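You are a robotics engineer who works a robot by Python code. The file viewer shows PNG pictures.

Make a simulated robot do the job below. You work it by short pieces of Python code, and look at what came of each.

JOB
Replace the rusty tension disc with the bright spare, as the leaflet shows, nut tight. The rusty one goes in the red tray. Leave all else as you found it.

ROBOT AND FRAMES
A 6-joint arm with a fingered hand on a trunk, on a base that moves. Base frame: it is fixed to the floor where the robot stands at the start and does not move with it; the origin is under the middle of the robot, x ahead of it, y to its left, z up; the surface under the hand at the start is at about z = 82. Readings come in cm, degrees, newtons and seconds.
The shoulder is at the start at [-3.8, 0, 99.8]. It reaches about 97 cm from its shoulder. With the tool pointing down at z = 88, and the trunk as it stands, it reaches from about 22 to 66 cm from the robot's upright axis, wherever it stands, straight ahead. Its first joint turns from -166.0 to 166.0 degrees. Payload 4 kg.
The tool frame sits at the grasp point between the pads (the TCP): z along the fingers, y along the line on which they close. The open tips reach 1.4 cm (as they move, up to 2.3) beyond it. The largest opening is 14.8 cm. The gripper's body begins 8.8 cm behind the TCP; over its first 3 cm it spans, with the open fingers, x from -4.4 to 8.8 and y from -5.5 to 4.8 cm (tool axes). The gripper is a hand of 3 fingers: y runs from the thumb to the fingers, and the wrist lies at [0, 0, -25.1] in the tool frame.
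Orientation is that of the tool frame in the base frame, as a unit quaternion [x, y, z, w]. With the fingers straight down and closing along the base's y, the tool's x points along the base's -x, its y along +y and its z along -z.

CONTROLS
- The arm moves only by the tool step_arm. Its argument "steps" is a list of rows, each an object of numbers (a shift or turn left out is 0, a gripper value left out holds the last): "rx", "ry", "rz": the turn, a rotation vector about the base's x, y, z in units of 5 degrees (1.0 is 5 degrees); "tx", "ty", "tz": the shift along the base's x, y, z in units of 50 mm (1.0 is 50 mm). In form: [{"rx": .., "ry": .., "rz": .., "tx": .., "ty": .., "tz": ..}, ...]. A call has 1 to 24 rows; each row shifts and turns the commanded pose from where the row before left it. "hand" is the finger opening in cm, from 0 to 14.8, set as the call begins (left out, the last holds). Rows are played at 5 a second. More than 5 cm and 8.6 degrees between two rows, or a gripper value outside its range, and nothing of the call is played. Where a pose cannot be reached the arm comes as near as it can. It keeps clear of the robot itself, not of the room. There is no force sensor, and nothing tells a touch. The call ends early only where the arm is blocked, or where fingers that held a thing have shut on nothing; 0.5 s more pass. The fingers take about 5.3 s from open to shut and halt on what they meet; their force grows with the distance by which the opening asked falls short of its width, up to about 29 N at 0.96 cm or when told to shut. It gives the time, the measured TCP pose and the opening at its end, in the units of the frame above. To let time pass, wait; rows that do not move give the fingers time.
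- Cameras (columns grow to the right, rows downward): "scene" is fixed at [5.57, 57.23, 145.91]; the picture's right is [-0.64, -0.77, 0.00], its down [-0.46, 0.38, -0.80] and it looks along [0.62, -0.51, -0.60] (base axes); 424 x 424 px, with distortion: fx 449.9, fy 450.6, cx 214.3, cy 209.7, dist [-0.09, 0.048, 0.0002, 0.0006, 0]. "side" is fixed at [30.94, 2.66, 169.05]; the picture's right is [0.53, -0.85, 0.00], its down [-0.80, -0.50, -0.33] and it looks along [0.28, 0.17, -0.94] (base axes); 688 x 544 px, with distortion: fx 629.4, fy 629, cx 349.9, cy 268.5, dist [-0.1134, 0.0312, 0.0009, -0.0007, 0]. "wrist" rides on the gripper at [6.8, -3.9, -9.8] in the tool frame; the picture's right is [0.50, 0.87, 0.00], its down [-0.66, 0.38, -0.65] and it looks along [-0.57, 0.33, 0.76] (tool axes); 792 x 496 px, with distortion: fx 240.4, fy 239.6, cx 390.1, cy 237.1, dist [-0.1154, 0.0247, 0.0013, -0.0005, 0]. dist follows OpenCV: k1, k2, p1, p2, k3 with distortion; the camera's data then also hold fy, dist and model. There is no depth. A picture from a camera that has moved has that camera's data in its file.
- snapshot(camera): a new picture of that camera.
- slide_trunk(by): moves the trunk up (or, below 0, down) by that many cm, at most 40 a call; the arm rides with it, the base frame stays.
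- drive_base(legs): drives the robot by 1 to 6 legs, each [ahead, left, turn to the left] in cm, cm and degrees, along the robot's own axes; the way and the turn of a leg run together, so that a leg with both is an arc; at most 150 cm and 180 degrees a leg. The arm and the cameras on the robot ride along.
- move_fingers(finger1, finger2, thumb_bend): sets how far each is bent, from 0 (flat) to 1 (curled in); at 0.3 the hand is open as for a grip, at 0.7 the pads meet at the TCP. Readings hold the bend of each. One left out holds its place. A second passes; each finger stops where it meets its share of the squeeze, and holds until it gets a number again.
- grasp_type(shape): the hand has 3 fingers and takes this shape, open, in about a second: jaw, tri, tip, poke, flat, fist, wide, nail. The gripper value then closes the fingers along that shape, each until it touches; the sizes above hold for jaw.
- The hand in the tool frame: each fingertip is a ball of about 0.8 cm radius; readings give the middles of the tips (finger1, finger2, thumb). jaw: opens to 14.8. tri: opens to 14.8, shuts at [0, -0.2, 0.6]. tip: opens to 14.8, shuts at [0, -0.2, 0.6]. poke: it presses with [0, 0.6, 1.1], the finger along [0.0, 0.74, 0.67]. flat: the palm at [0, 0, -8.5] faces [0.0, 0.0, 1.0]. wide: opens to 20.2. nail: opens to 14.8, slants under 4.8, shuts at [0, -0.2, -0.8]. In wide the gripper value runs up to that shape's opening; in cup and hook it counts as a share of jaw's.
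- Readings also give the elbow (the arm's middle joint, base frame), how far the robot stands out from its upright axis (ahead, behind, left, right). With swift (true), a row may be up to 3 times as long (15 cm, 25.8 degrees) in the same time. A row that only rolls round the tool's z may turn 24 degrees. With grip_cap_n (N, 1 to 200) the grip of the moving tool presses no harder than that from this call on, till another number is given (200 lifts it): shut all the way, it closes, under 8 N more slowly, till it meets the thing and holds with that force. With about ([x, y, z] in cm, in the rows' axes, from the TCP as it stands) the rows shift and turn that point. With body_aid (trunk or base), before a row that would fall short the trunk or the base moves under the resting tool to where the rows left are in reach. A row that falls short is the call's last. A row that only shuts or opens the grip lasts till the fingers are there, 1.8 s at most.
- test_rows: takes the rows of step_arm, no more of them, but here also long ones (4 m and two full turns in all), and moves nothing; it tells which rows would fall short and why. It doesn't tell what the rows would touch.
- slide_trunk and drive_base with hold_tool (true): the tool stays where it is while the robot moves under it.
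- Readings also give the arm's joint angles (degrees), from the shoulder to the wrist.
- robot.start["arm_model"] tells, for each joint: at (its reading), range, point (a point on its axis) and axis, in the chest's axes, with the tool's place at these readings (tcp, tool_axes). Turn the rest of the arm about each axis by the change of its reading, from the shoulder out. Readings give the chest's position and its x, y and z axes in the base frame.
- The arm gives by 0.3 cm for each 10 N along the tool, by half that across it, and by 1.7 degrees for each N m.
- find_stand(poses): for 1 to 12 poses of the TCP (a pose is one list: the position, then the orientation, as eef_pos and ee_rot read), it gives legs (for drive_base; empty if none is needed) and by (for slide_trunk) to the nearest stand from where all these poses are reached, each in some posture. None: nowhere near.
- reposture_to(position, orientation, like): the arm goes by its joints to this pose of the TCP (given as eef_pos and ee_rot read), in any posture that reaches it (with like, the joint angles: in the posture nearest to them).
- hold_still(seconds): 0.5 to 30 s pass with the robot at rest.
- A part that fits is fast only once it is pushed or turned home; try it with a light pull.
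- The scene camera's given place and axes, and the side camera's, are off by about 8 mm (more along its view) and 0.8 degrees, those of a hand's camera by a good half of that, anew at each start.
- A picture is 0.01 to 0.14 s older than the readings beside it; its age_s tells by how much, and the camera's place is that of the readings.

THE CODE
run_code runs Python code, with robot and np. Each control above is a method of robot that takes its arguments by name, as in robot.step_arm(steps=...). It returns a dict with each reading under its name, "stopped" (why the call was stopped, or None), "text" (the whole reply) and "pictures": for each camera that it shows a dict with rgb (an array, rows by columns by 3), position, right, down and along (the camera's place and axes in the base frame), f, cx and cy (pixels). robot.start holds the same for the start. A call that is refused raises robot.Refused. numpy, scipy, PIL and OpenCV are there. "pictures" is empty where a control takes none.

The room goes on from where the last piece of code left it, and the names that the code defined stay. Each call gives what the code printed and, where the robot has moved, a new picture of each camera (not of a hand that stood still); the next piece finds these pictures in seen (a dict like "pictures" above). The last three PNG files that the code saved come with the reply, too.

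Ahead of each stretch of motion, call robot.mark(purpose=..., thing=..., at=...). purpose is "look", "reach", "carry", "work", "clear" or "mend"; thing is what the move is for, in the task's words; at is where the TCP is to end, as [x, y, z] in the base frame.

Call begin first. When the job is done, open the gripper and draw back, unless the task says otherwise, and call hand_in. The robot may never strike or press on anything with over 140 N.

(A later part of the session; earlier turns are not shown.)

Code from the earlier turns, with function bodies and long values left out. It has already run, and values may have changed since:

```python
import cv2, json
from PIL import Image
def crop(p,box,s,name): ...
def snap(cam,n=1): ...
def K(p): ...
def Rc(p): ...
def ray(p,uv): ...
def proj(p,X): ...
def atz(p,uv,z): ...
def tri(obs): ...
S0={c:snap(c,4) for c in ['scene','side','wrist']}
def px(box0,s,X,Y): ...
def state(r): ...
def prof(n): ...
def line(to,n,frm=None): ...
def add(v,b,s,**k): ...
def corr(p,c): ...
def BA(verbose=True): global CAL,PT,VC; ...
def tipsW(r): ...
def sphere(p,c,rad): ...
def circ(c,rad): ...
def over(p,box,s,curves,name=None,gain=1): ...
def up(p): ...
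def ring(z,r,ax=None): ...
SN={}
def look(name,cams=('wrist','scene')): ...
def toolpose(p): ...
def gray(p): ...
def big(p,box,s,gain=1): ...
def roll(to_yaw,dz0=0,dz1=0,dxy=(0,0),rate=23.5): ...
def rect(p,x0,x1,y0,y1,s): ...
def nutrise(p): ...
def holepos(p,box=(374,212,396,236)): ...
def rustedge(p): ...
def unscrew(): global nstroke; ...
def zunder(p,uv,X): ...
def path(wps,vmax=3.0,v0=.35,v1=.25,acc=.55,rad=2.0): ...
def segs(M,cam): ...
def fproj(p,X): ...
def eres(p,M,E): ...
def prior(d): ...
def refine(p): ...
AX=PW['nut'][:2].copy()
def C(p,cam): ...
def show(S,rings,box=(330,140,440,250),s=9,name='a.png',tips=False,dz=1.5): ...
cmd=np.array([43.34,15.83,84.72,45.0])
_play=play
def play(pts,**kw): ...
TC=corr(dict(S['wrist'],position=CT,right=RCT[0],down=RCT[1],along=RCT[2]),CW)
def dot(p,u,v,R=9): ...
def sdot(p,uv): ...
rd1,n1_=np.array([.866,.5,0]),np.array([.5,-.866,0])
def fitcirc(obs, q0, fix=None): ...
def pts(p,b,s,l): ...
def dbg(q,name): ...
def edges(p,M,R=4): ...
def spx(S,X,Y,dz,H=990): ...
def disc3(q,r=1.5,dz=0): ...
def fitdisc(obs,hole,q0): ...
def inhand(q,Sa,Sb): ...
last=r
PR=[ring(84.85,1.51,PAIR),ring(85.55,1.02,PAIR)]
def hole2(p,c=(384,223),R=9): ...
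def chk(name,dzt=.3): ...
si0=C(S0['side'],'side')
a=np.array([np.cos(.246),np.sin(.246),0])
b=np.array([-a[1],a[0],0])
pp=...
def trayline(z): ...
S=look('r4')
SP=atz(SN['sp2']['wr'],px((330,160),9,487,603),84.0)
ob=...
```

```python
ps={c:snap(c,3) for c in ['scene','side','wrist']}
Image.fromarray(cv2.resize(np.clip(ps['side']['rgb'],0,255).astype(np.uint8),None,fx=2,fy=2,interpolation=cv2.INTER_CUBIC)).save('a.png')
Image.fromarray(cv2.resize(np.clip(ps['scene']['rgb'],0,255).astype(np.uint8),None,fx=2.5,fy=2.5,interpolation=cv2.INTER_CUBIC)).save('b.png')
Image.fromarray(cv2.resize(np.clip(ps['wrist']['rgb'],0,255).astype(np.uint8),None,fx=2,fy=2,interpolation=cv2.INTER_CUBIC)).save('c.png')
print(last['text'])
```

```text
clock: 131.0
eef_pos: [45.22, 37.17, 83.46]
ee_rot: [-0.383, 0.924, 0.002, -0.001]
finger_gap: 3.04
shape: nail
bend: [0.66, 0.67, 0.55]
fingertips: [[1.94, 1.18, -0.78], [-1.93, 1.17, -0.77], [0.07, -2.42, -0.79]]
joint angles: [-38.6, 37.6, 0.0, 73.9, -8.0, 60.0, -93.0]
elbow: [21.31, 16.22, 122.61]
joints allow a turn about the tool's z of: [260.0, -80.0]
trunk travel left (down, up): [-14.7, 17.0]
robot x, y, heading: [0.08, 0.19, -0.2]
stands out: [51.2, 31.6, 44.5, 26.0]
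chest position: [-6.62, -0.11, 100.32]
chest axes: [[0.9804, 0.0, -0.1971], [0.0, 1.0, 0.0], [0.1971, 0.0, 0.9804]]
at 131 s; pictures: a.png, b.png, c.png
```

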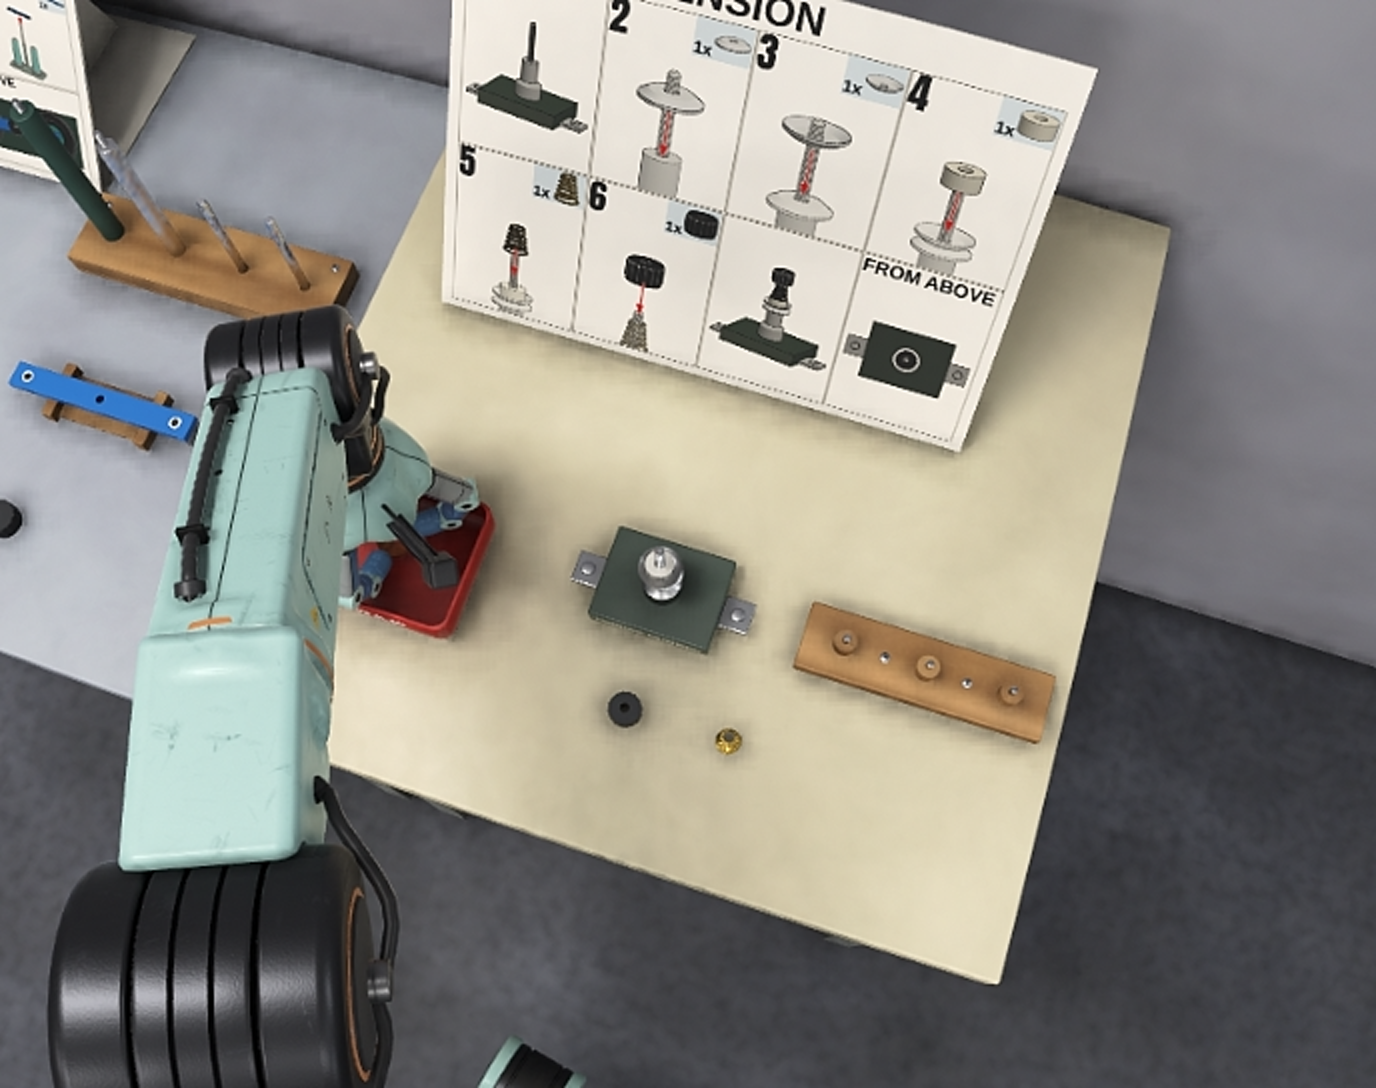

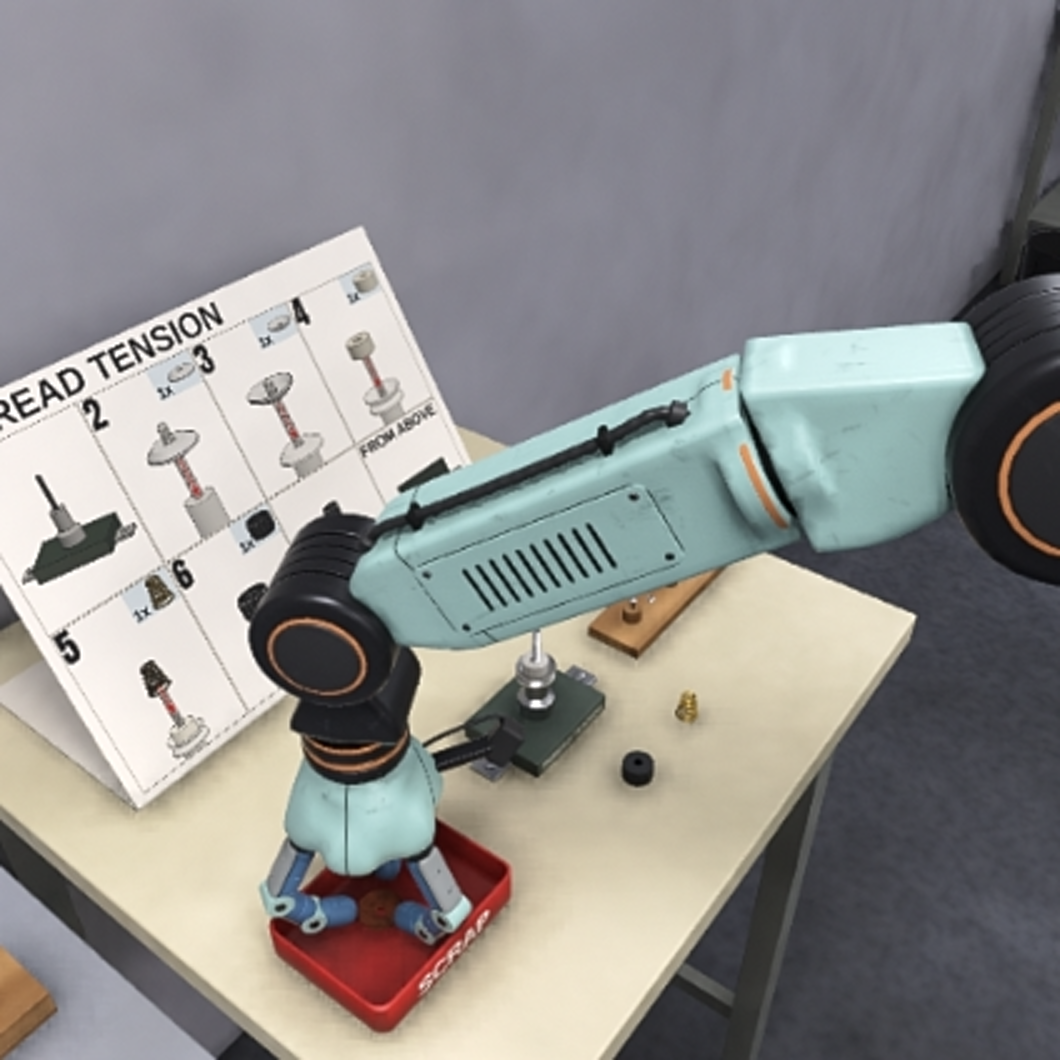

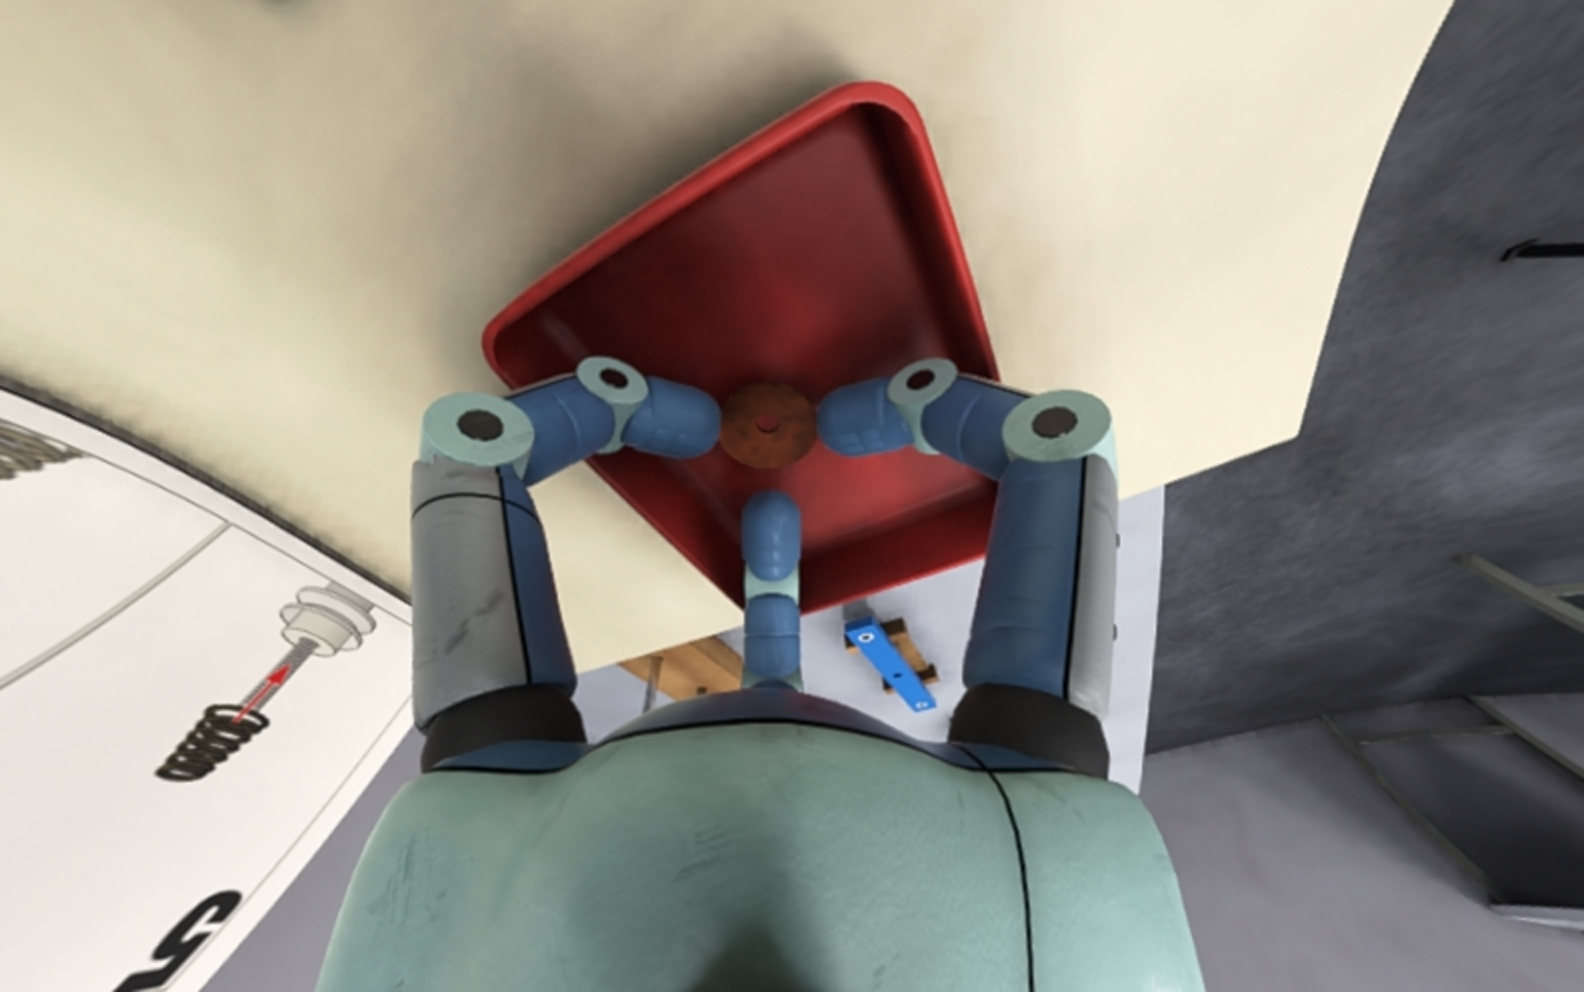

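```python
for k in ['n0','n1','n2','n3','n4','n5','u4b','np','np1','np2','s0','s1','s2','s3','sp','sp2','k3','k4','k5','k6','k7','k8','k9','k10']:
    S=SN[k]; 
    try:
        print(k,S['cmd'],'gap',S['r']['finger_gap'],S['r']['shape'],'tcp',S['wr']['tcp'] if 'wr' in S else None,'tipz',np.array(S['r']['fingertips'])[:,2])
    except Exception as e: print(k,'?',list(S.keys()))
sd=C(ps['side'],'side'); sc=C(ps['scene'],'scene')
SPX=np.array([45.48,8.55]); NUX=np.array([43.46,15.73])
rs=[ring(81.95,.88,SPX),ring(84.0,.53,SPX),ring(83.3,1.12,NUX),ring(83.3,.31,NUX),ring(81.98,1.12,NUX)]
a=over(sd,(295,335,385,390),12,rs,gain=1.2); b=over(sc,(240,268,290,323),12,rs,gain=1.2)
Image.fromarray(np.hstack([a,b])).save('a.png')
```

```text
n0 [  52.19   18.24   91.85 -234.  ] gap 3.26 jaw tcp [52.189 18.086 91.887] tipz [0.55 0.62 0.64]
n1 [  52.27   18.32   91.85 -234.  ] gap 1.7 jaw tcp [52.156 18.078 91.916] tipz [0.58 0.43 0.55]
n2 [  52.27   18.32   91.93 -114.  ] gap 1.71 jaw tcp [52.237 18.098 91.693] tipz [0.46 0.51 0.46]
n3 [52.27 18.32 92.13 96.  ] gap 1.72 jaw tcp [51.985 18.176 91.781] tipz [0.52 0.46 0.49]
n4 [  52.27   18.32   91.98 -234.  ] gap 3.12 jaw tcp [52.286 18.165 91.959] tipz [0.52 0.6  0.6 ]
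n5 [52.27 18.32 92.43 96.  ] gap 1.77 jaw tcp [52.12  18.215 91.929] tipz [0.44 0.62 0.51]
u4b [52.27 18.32 92.7  96.  ] gap 1.78 jaw tcp [52.101 18.307 92.538] tipz [0.48 0.47 0.42]
np [43.5  16.   83.33 45.  ] gap 1.78 jaw tcp [43.511 15.75  83.452] tipz [0.48 0.53 0.42]
np1 [43.5  16.   83.13 45.  ] gap 1.79 jaw tcp [43.506 15.765 83.436] tipz [0.48 0.46 0.42]
np2 [43.5  16.   83.13 45.  ] gap 3.34 jaw tcp [43.453 15.812 83.446] tipz [0.51 0.52 0.5 ]
s0 [52.27 18.32 92.5  45.  ] gap 2.96 jaw tcp [43.345 15.811 84.741] tipz [0.71 0.58 0.75]
s1 [52.19 18.2  90.35 45.  ] gap 2.56 jaw tcp [52.161 18.019 90.406] tipz [0.61 0.58 0.58]
s2 [52.19 18.2  90.35 45.  ] gap 1.0 jaw tcp [52.149 18.029 90.355] tipz [0.56 0.67 0.6 ]
s3 [52.17 18.2  93.9  45.  ] gap 1.1 jaw tcp [52.126 18.081 93.798] tipz [0.56 0.67 0.6 ]
sp [45.5   8.5  83.62 45.  ] gap 1.09 jaw tcp [45.416  8.506 83.654] tipz [0.65 0.67 0.63]
sp2 [45.5   8.5  83.62 45.  ] gap 3.3 jaw tcp [45.421  8.537 83.512] tipz [0.57 0.59 0.59]
k3 [56.93 -0.72 85.6  45.  ] gap 1.42 nail tcp [56.844 -0.742 85.541] tipz [-0.77 -0.81 -0.84]
k4 [56.93 -0.72 86.6  45.  ] gap 1.43 nail tcp [56.991 -0.645 86.585] tipz [-0.79 -0.76 -0.84]
k5 [52.16 18.24 92.5  45.  ] gap 1.44 nail tcp [51.929 18.255 92.572] tipz [-0.91 -0.83 -0.84]
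k6 [52.22 18.17 92.27 45.  ] gap 1.44 nail tcp [52.099 18.053 92.26 ] tipz [-0.91 -0.83 -0.84]
k7 [52.2  18.27 92.24 45.  ] gap 1.44 nail tcp [52.091 18.086 92.185] tipz [-0.91 -0.83 -0.84]
k8 [52.19 18.31 91.75 45.  ] gap 1.44 nail tcp [52.059 18.104 91.781] tipz [-0.91 -0.83 -0.84]
k9 [52.19 18.3  88.42 45.  ] gap 1.4 nail tcp [52.135 18.156 88.538] tipz [-0.85 -0.83 -0.87]
k10 [52.19 18.3  88.42 45.  ] gap 3.98 nail tcp [52.175 18.232 88.438] tipz [-0.83 -0.8  -0.81]
at 131 s; pictures: a.png
```

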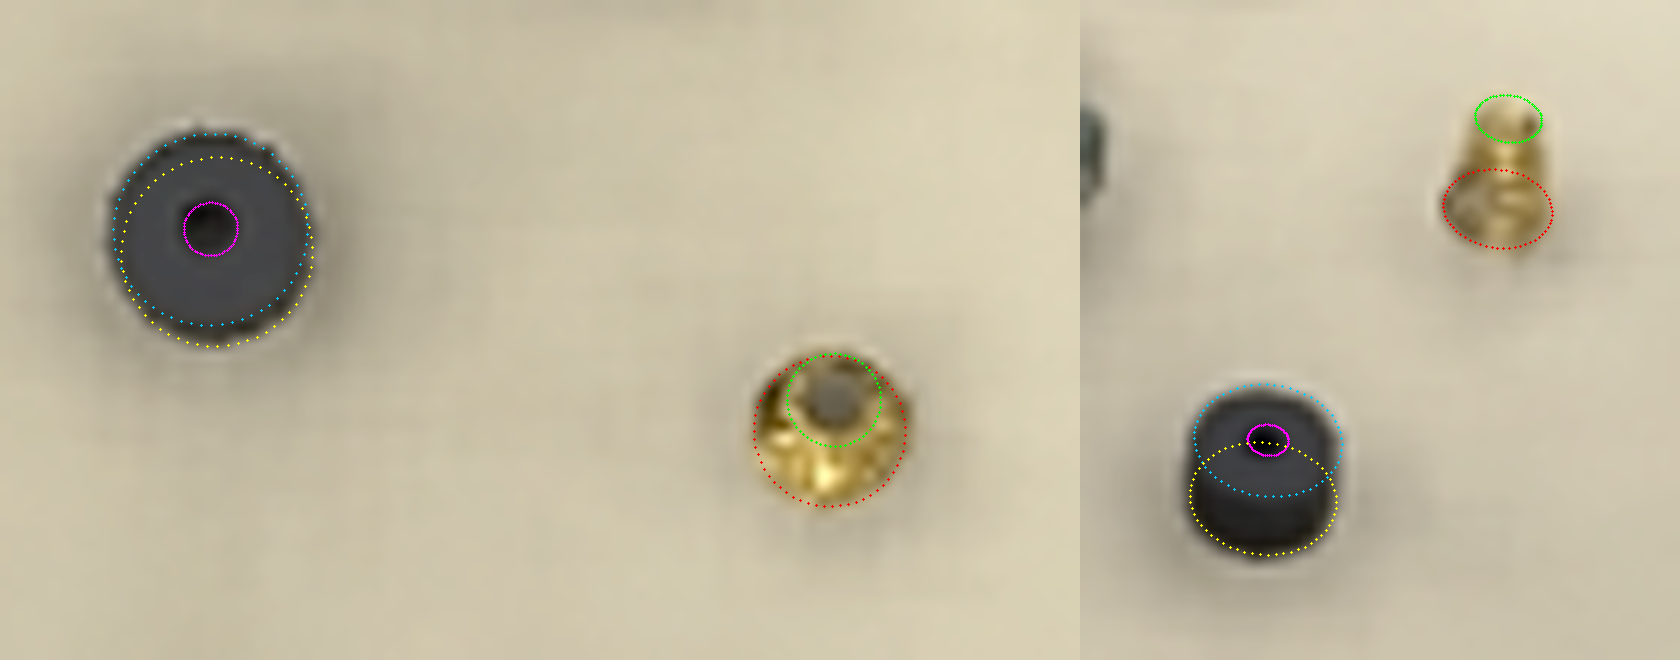

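```python
robot.mark(purpose='reach',thing='cone spring',at=[45.5,8.55,82.35])
pts=path([[45.2,36.95,92.6,45],[45.5,8.55,92.6,45],[45.5,8.55,84.6,45]],vmax=3.2,rad=4.5)
print(len(pts)); print(pts.round(2))
assert len(pts)<=24
play(pts)
S=look('q0'); SPR=[ring(81.95,.88,SPX),ring(84.0,.53,SPX)]
show(S,SPR,box=(330,150,440,260))
```

```text
20
[[45.2  36.95 83.93 45.  ]
 [45.2  36.95 85.06 45.  ]
 [45.2  36.95 86.69 45.  ]
 [45.2  36.9  88.82 45.  ]
 [45.21 35.73 91.11 45.  ]
 [45.24 33.02 92.34 45.  ]
 [45.27 29.99 92.6  45.  ]
 [45.31 26.95 92.6  45.  ]
 [45.34 23.9  92.6  45.  ]
 [45.37 20.86 92.6  45.  ]
 [45.4  17.81 92.6  45.  ]
 [45.43 14.77 92.6  45.  ]
 [45.46 11.98 92.53 45.  ]
 [45.49  9.73 91.64 45.  ]
 [45.5   8.69 89.86 45.  ]
 [45.5   8.55 88.12 45.  ]
 [45.5   8.55 86.72 45.  ]
 [45.5   8.55 85.67 45.  ]
 [45.5   8.55 84.96 45.  ]
 [45.5   8.55 84.6  45.  ]]
t 135.4 stop None cmd [45.5   8.55 84.6  45.  ] pos [45.32, 8.59, 84.52] roterr [0.124 0.299 0.028] gap 3.08 
 tips [[1.94, 1.18, -0.78], [-1.97, 1.18, -0.8], [0.07, -2.42, -0.79]] bend [0.66, 0.67, 0.55] j [-10.5, 18.7, 0.0, 102.8, -2.7, 47.6, -122.9]
tcp [45.333  8.582 84.672] minus cmd [-0.167  0.032  0.072] z axis [-0.005 -0.   ] 86 0.06 radii [2.271 2.296 2.421] grip off [ 0.075 -0.054]
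at 135 s; pictures: scene, wrist, side, a.png
```

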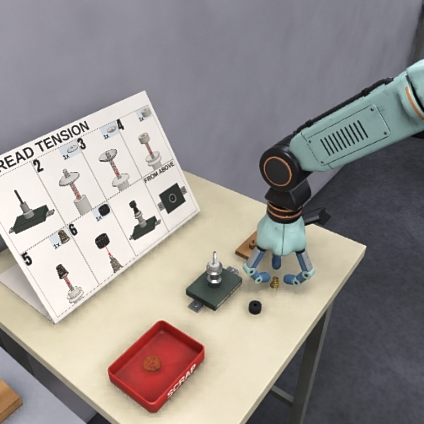

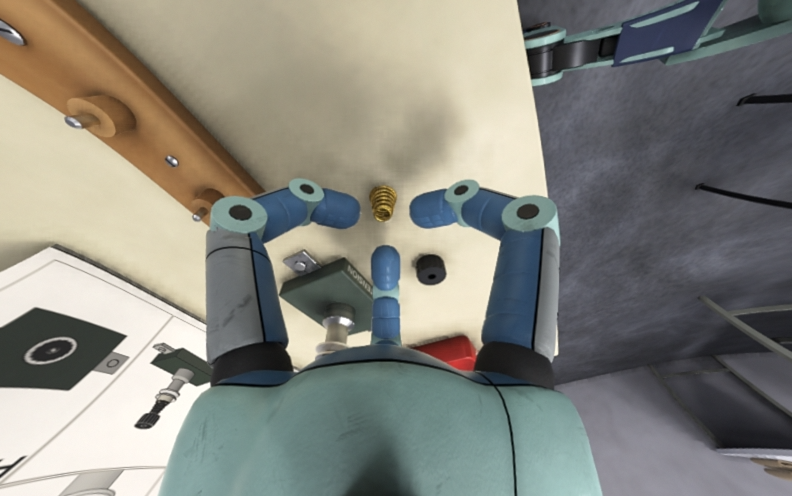

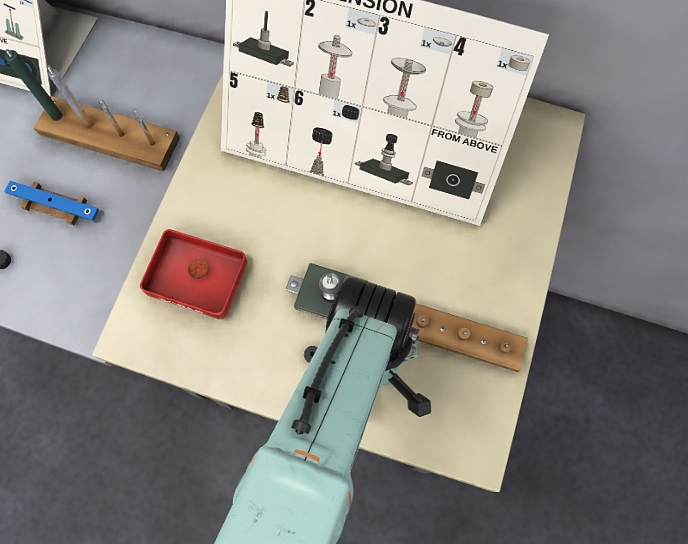

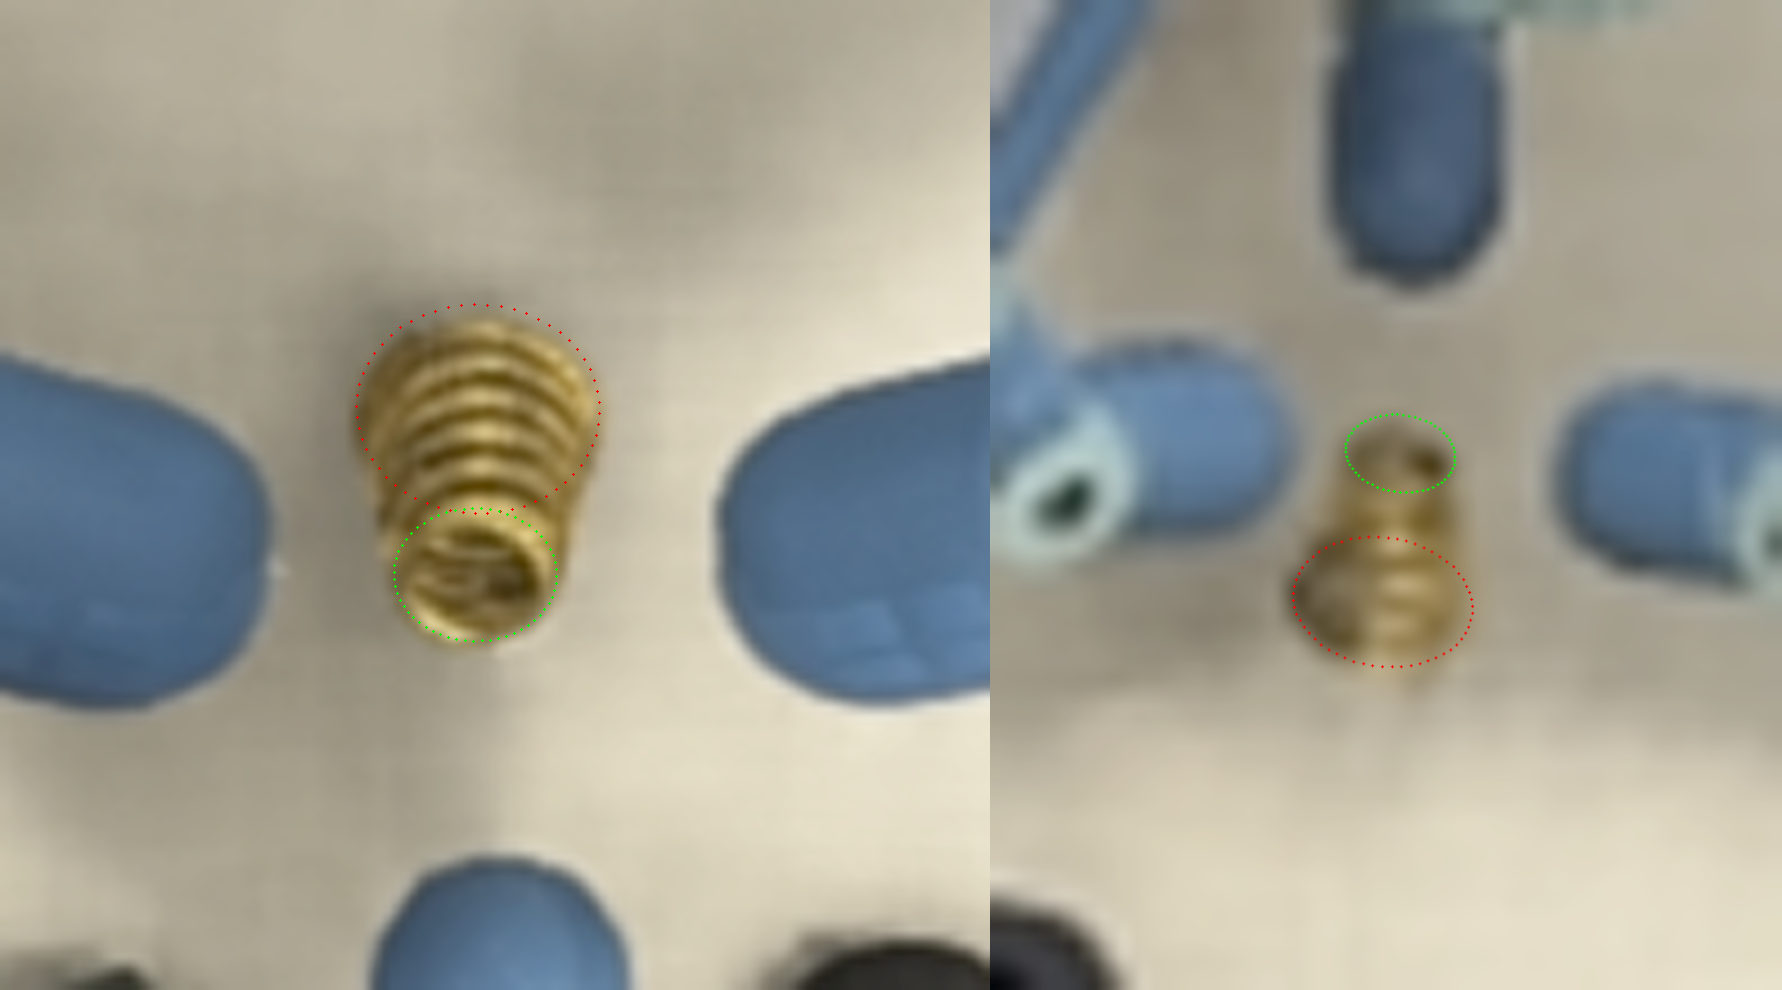

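```python
play(line([45.58,8.6,82.35,45],5),hand=2.6)
S=look('q1'); show(S,SPR,box=(330,170,440,280),dz=0)
```

```text
t 136.7 stop None cmd [45.58  8.6  82.35 45.  ] pos [45.44, 8.62, 82.32] roterr [0.124 0.299 0.028] gap 2.59 
 tips [[1.79, 0.98, -0.84], [-1.8, 1.0, -0.83], [0.02, -2.15, -0.77]] bend [0.68, 0.69, 0.56] j [-10.3, 21.0, 0.0, 103.3, -2.8, 44.7, -122.9]
tcp [45.53   8.552 82.308] minus cmd [-0.05  -0.048 -0.042] z axis [-0.006 -0.001] 91 0.08 radii [2.041 2.059 2.15 ] grip off [ 0.055 -0.04 ]
at 137 s; pictures: scene, wrist, side, a.png
```

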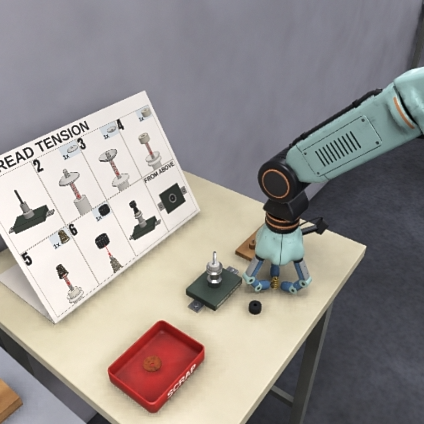

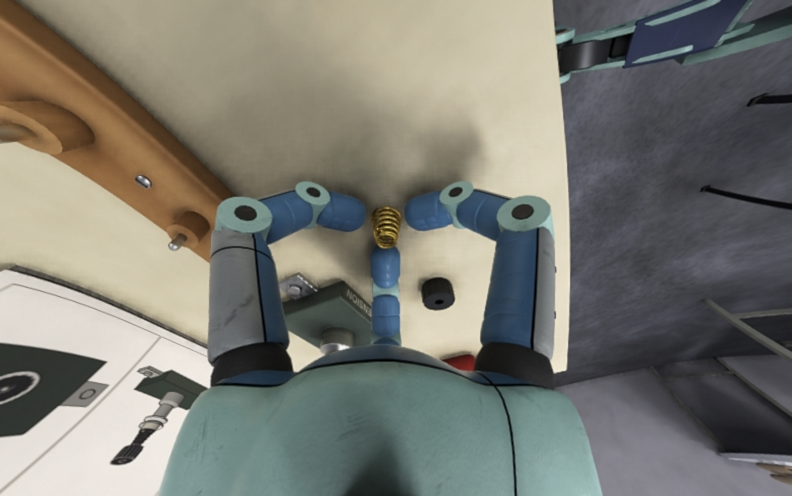

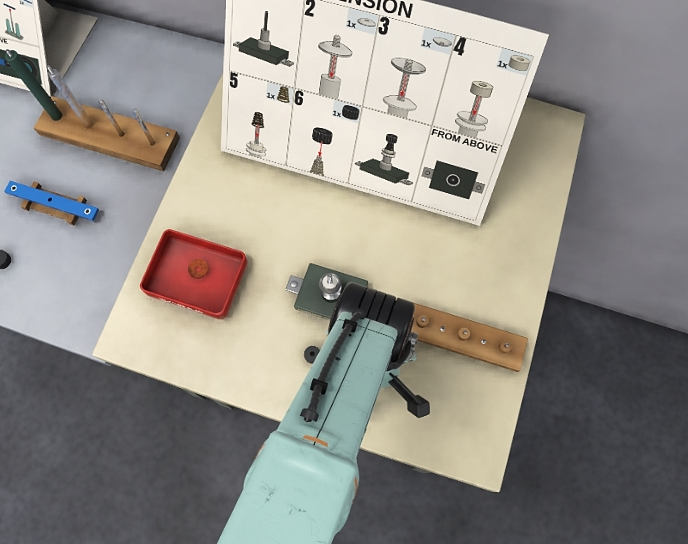

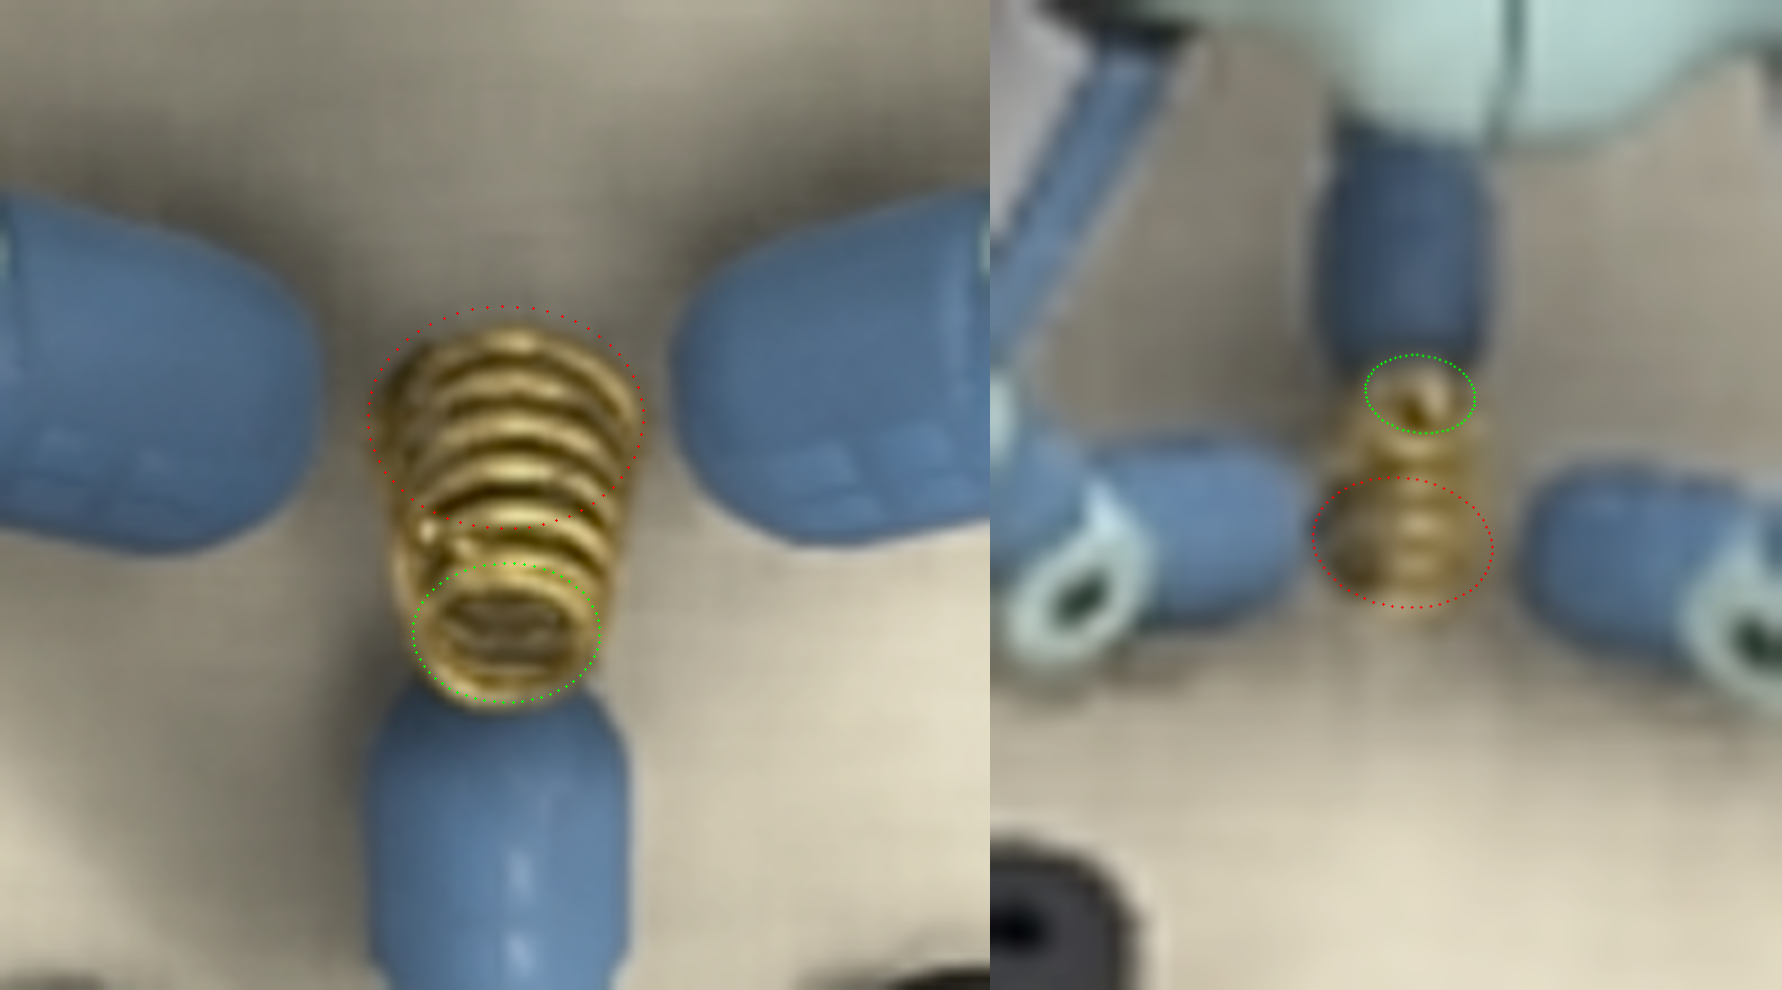

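```python
play([cmd.copy()],hand=0,grip_cap_n=5)
S=look('q2'); show(S,SPR,box=(330,170,440,280),dz=0)
```

```text
t 138.0 stop None cmd [45.58  8.6  82.35 45.  ] pos [45.43, 8.62, 82.34] roterr [0.168 0.194 0.028] gap 1.3 
 tips [[1.22, 0.71, -0.98], [-1.24, 0.57, -0.8], [-0.02, -1.43, -0.93]] bend [0.72, 0.72, 0.6] j [-10.3, 21.0, 0.0, 103.3, -2.8, 44.7, -122.9]
tcp [45.534  8.535 82.338] minus cmd [-0.046 -0.065 -0.012] z axis [-0.006 -0.001] 85 0.07 radii [1.412 1.365 1.43 ] grip off [ 0.001 -0.039]
at 138 s; pictures: scene, wrist, side, a.png
```

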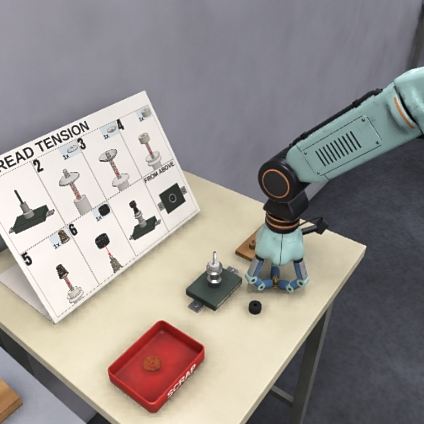

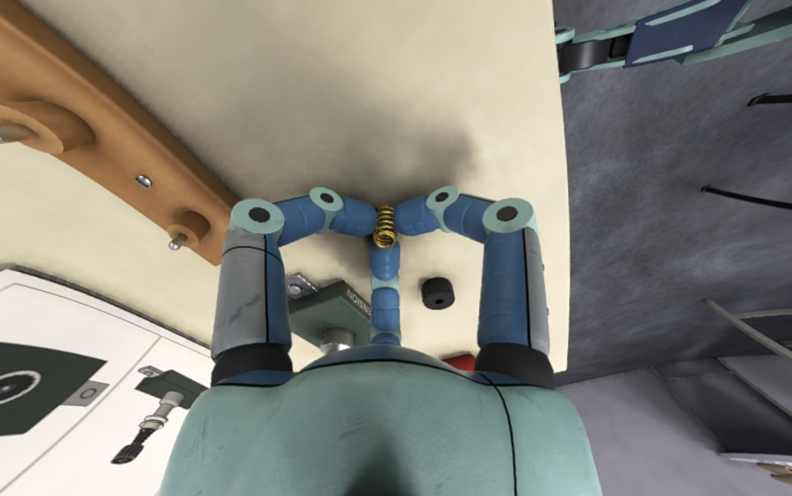

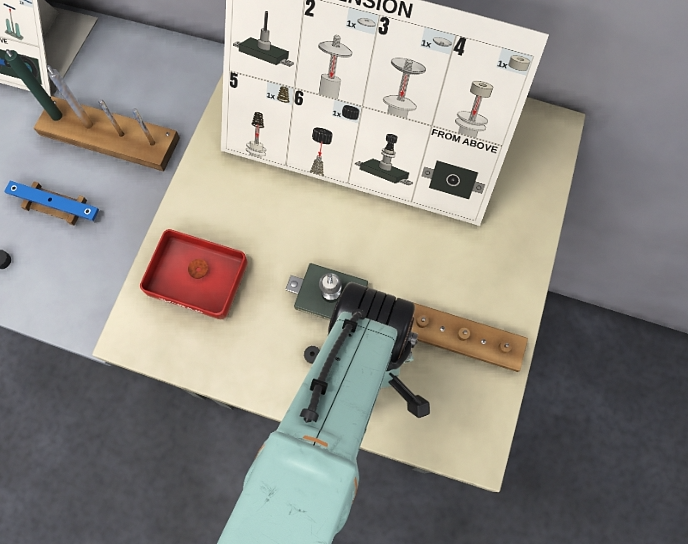

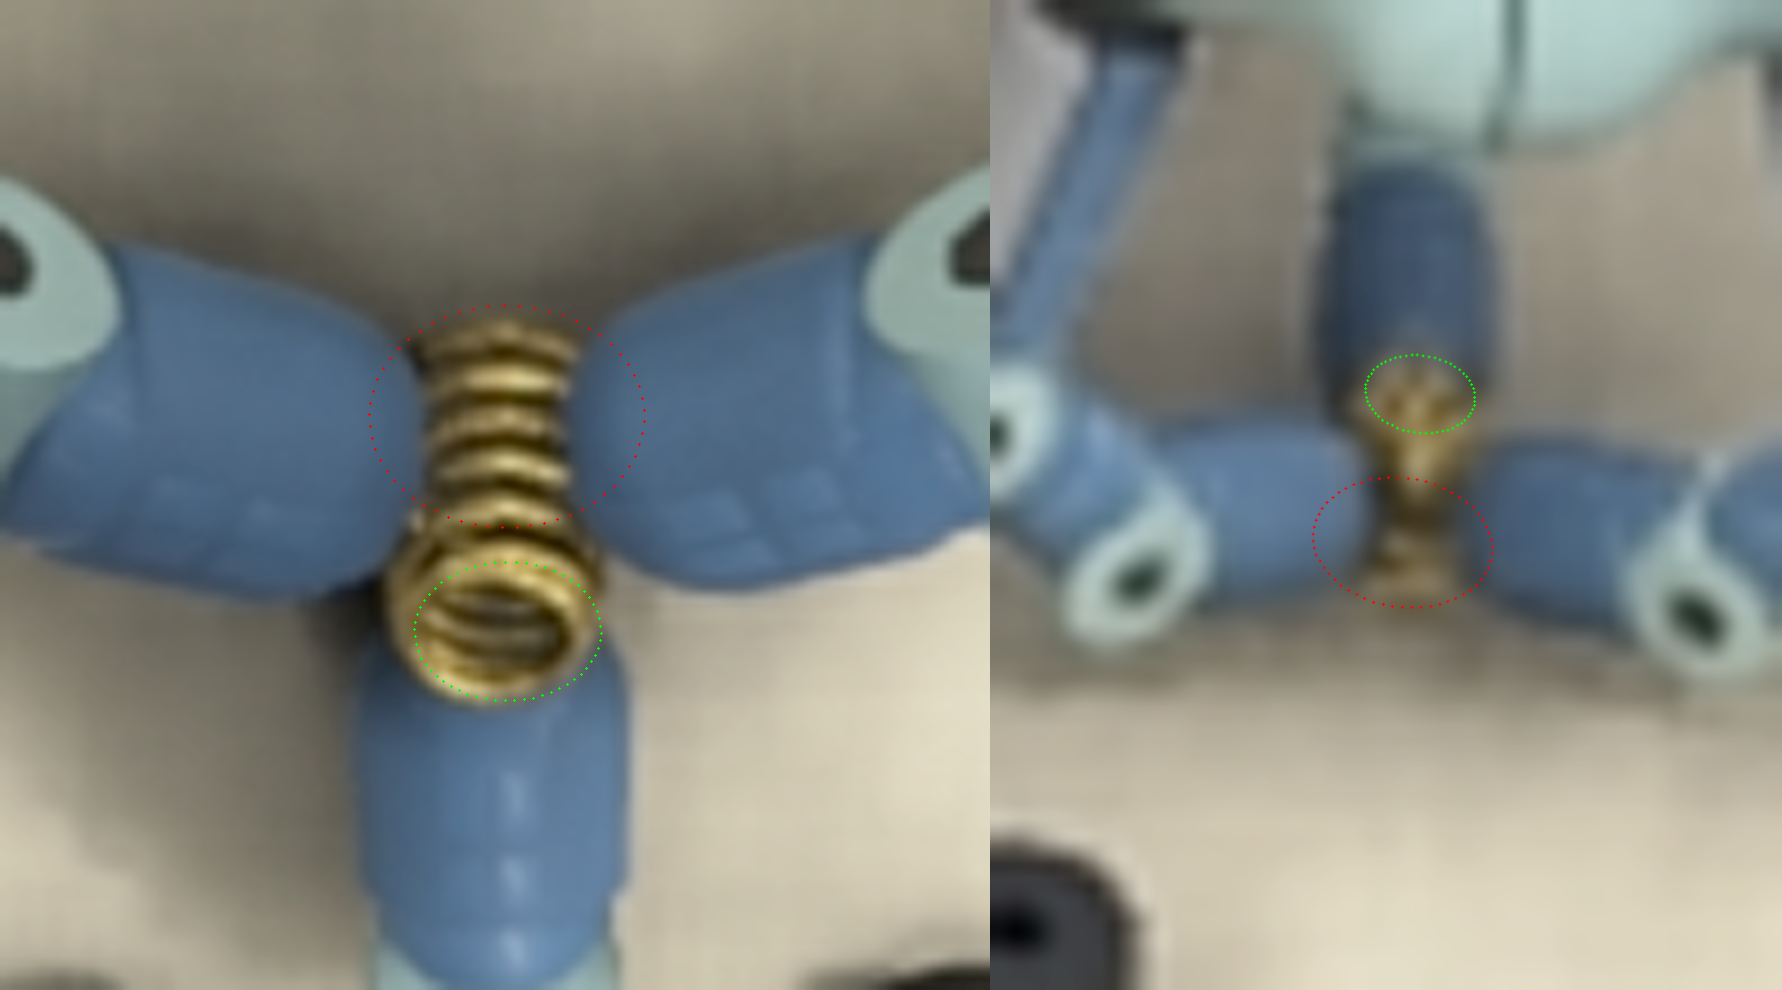

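```python
robot.mark(purpose='carry',thing='cone spring',at=[52.2,18.28,89.1])
pts=path([[45.58,8.6,93.3,45],[52.22,18.27,93.3,45],[52.22,18.27,92.25,45]],vmax=2.2,v0=.25,v1=.2,acc=.4,rad=2.5)
print(len(pts)); print(pts.round(2))
assert len(pts)<=24
play(pts)
S=look('q3')
def held(S,off=(0,0)):
    t=S['wr']['tcp']; return [ring(t[2]-.39,.88,AX),ring(t[2]+1.66,.53,AX),ring(91.47,.3),ring(88.6,1.0)]
show(S,held(S),box=(330,150,440,260),dz=0)
```

```text
16
[[45.58  8.6  82.81 45.  ]
 [45.58  8.6  83.65 45.  ]
 [45.58  8.6  84.86 45.  ]
 [45.58  8.6  86.45 45.  ]
 [45.58  8.6  88.42 45.  ]
 [45.58  8.6  90.56 45.  ]
 [45.98  9.18 92.49 45.  ]
 [47.09 10.8  93.24 45.  ]
 [48.29 12.54 93.3  45.  ]
 [49.35 14.09 93.3  45.  ]
 [50.27 15.43 93.3  45.  ]
 [51.04 16.55 93.3  45.  ]
 [51.65 17.45 93.23 45.  ]
 [52.11 18.11 93.03 45.  ]
 [52.22 18.27 92.55 45.  ]
 [52.22 18.27 92.25 45.  ]]
t 141.7 stop None cmd [52.22 18.27 92.25 45.  ] pos [52.15, 18.34, 92.35] roterr [0.124 0.299 0.028] gap 1.23 
 tips [[1.2, 0.63, -0.75], [-1.24, 0.57, -0.8], [-0.02, -1.43, -0.93]] bend [0.72, 0.72, 0.6] j [-19.6, 26.4, 0.0, 75.5, -4.0, 67.6, -114.3]
tcp [52.132 18.182 92.441] minus cmd [-0.088 -0.088  0.191] z axis [-0.002  0.002] 111 0.13 radii [1.355 1.365 1.43 ] grip off [ 0.037 -0.029]
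at 142 s; pictures: scene, wrist, side, a.png
```

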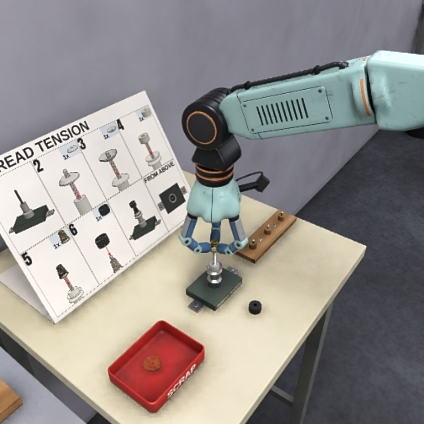

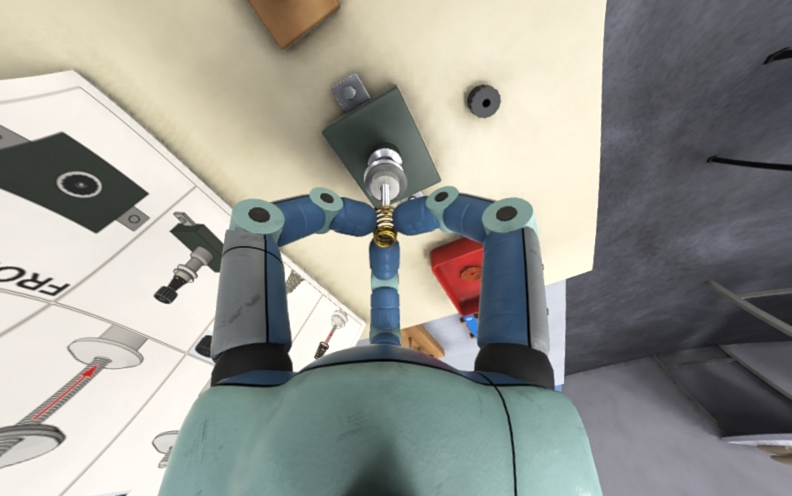

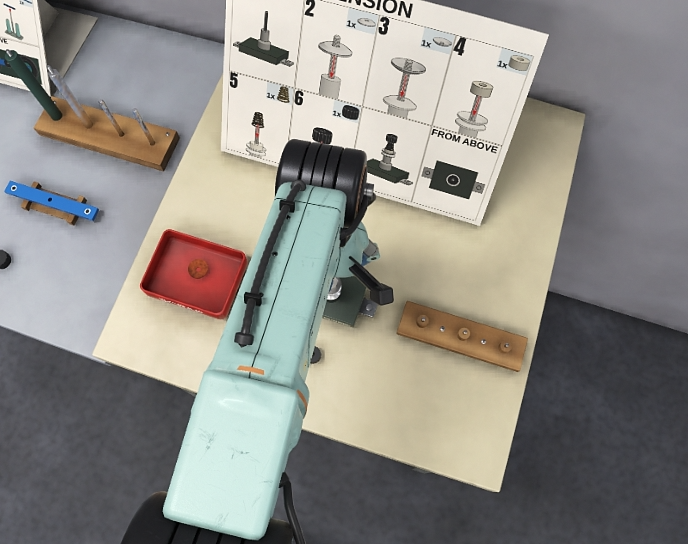

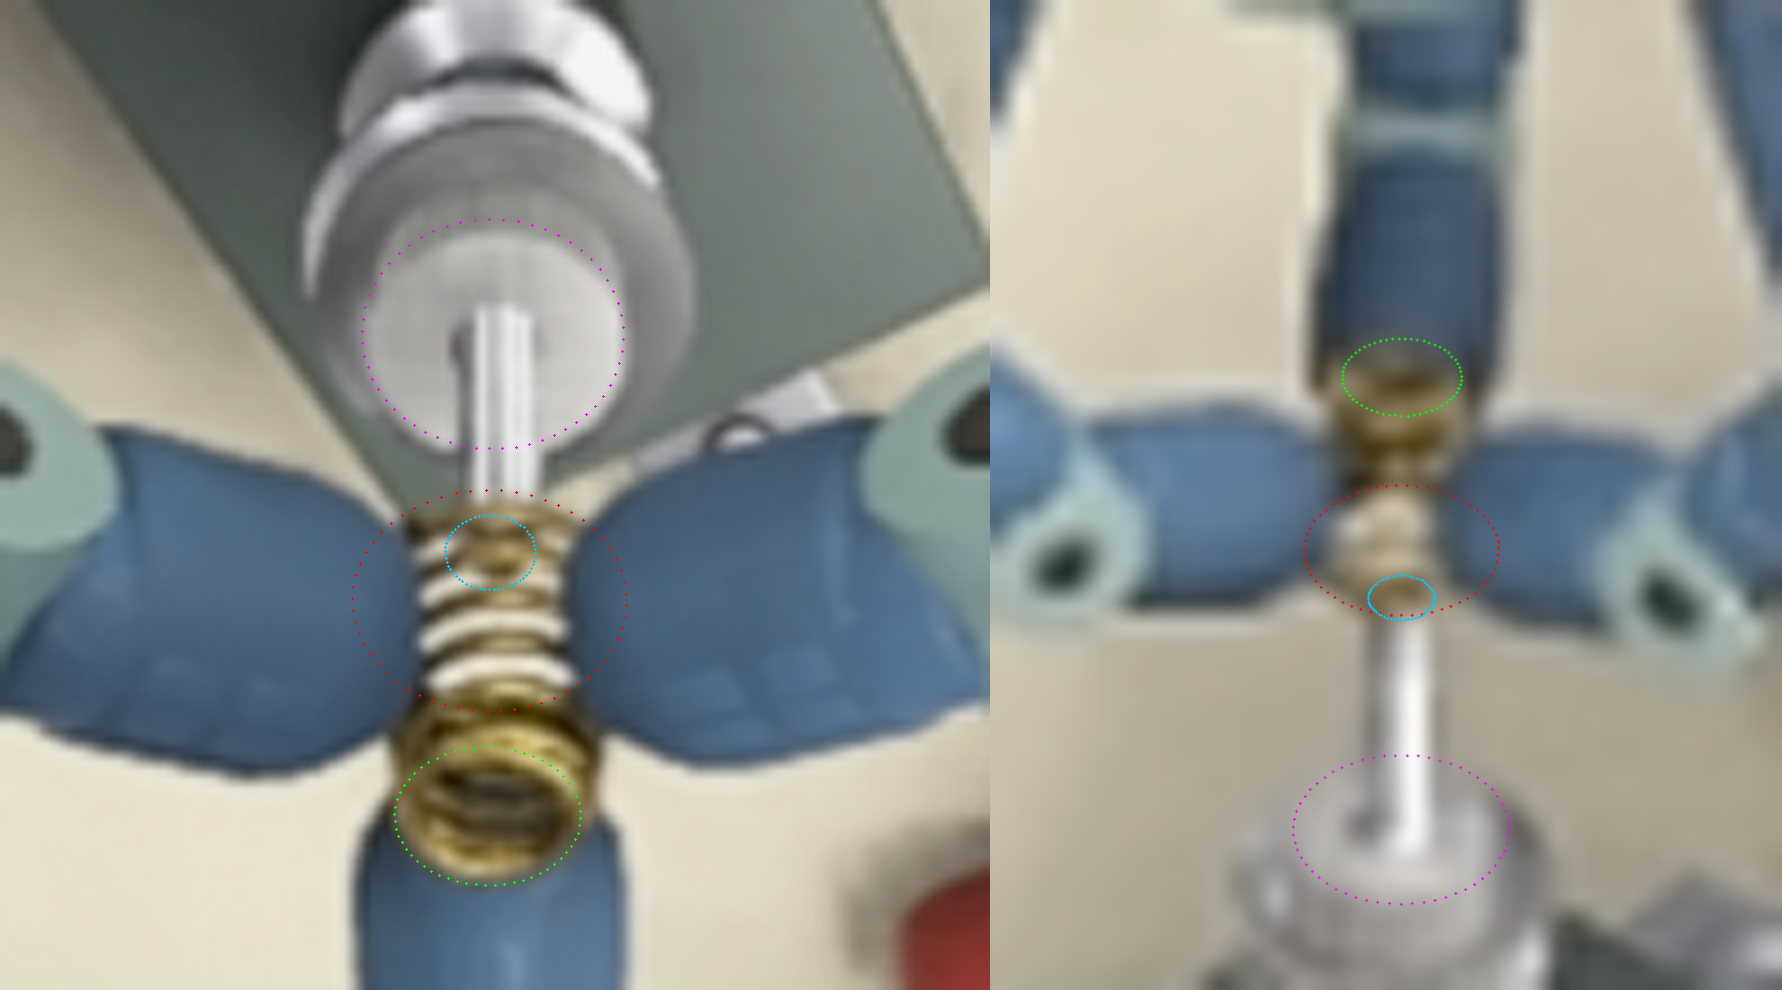

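```python
play(line([52.22,18.27,91.1,45],4))
S=look('q4'); show(S,held(S),box=(330,150,440,260),dz=0)
```

```text
t 142.8 stop None cmd [52.22 18.27 91.1  45.  ] pos [52.28, 18.39, 91.29] roterr [0.124 0.299 0.028] gap 1.23 
 tips [[1.2, 0.63, -0.75], [-1.24, 0.57, -0.8], [-0.02, -1.43, -0.93]] bend [0.72, 0.72, 0.6] j [-19.5, 27.0, 0.0, 76.4, -4.0, 66.1, -114.2]
tcp [52.121 18.139 91.219] minus cmd [-0.099 -0.131  0.119] z axis [-0.003  0.004] 96 0.12 radii [1.355 1.365 1.43 ] grip off [ 0.037 -0.029]
at 143 s; pictures: scene, wrist, side, a.png
```

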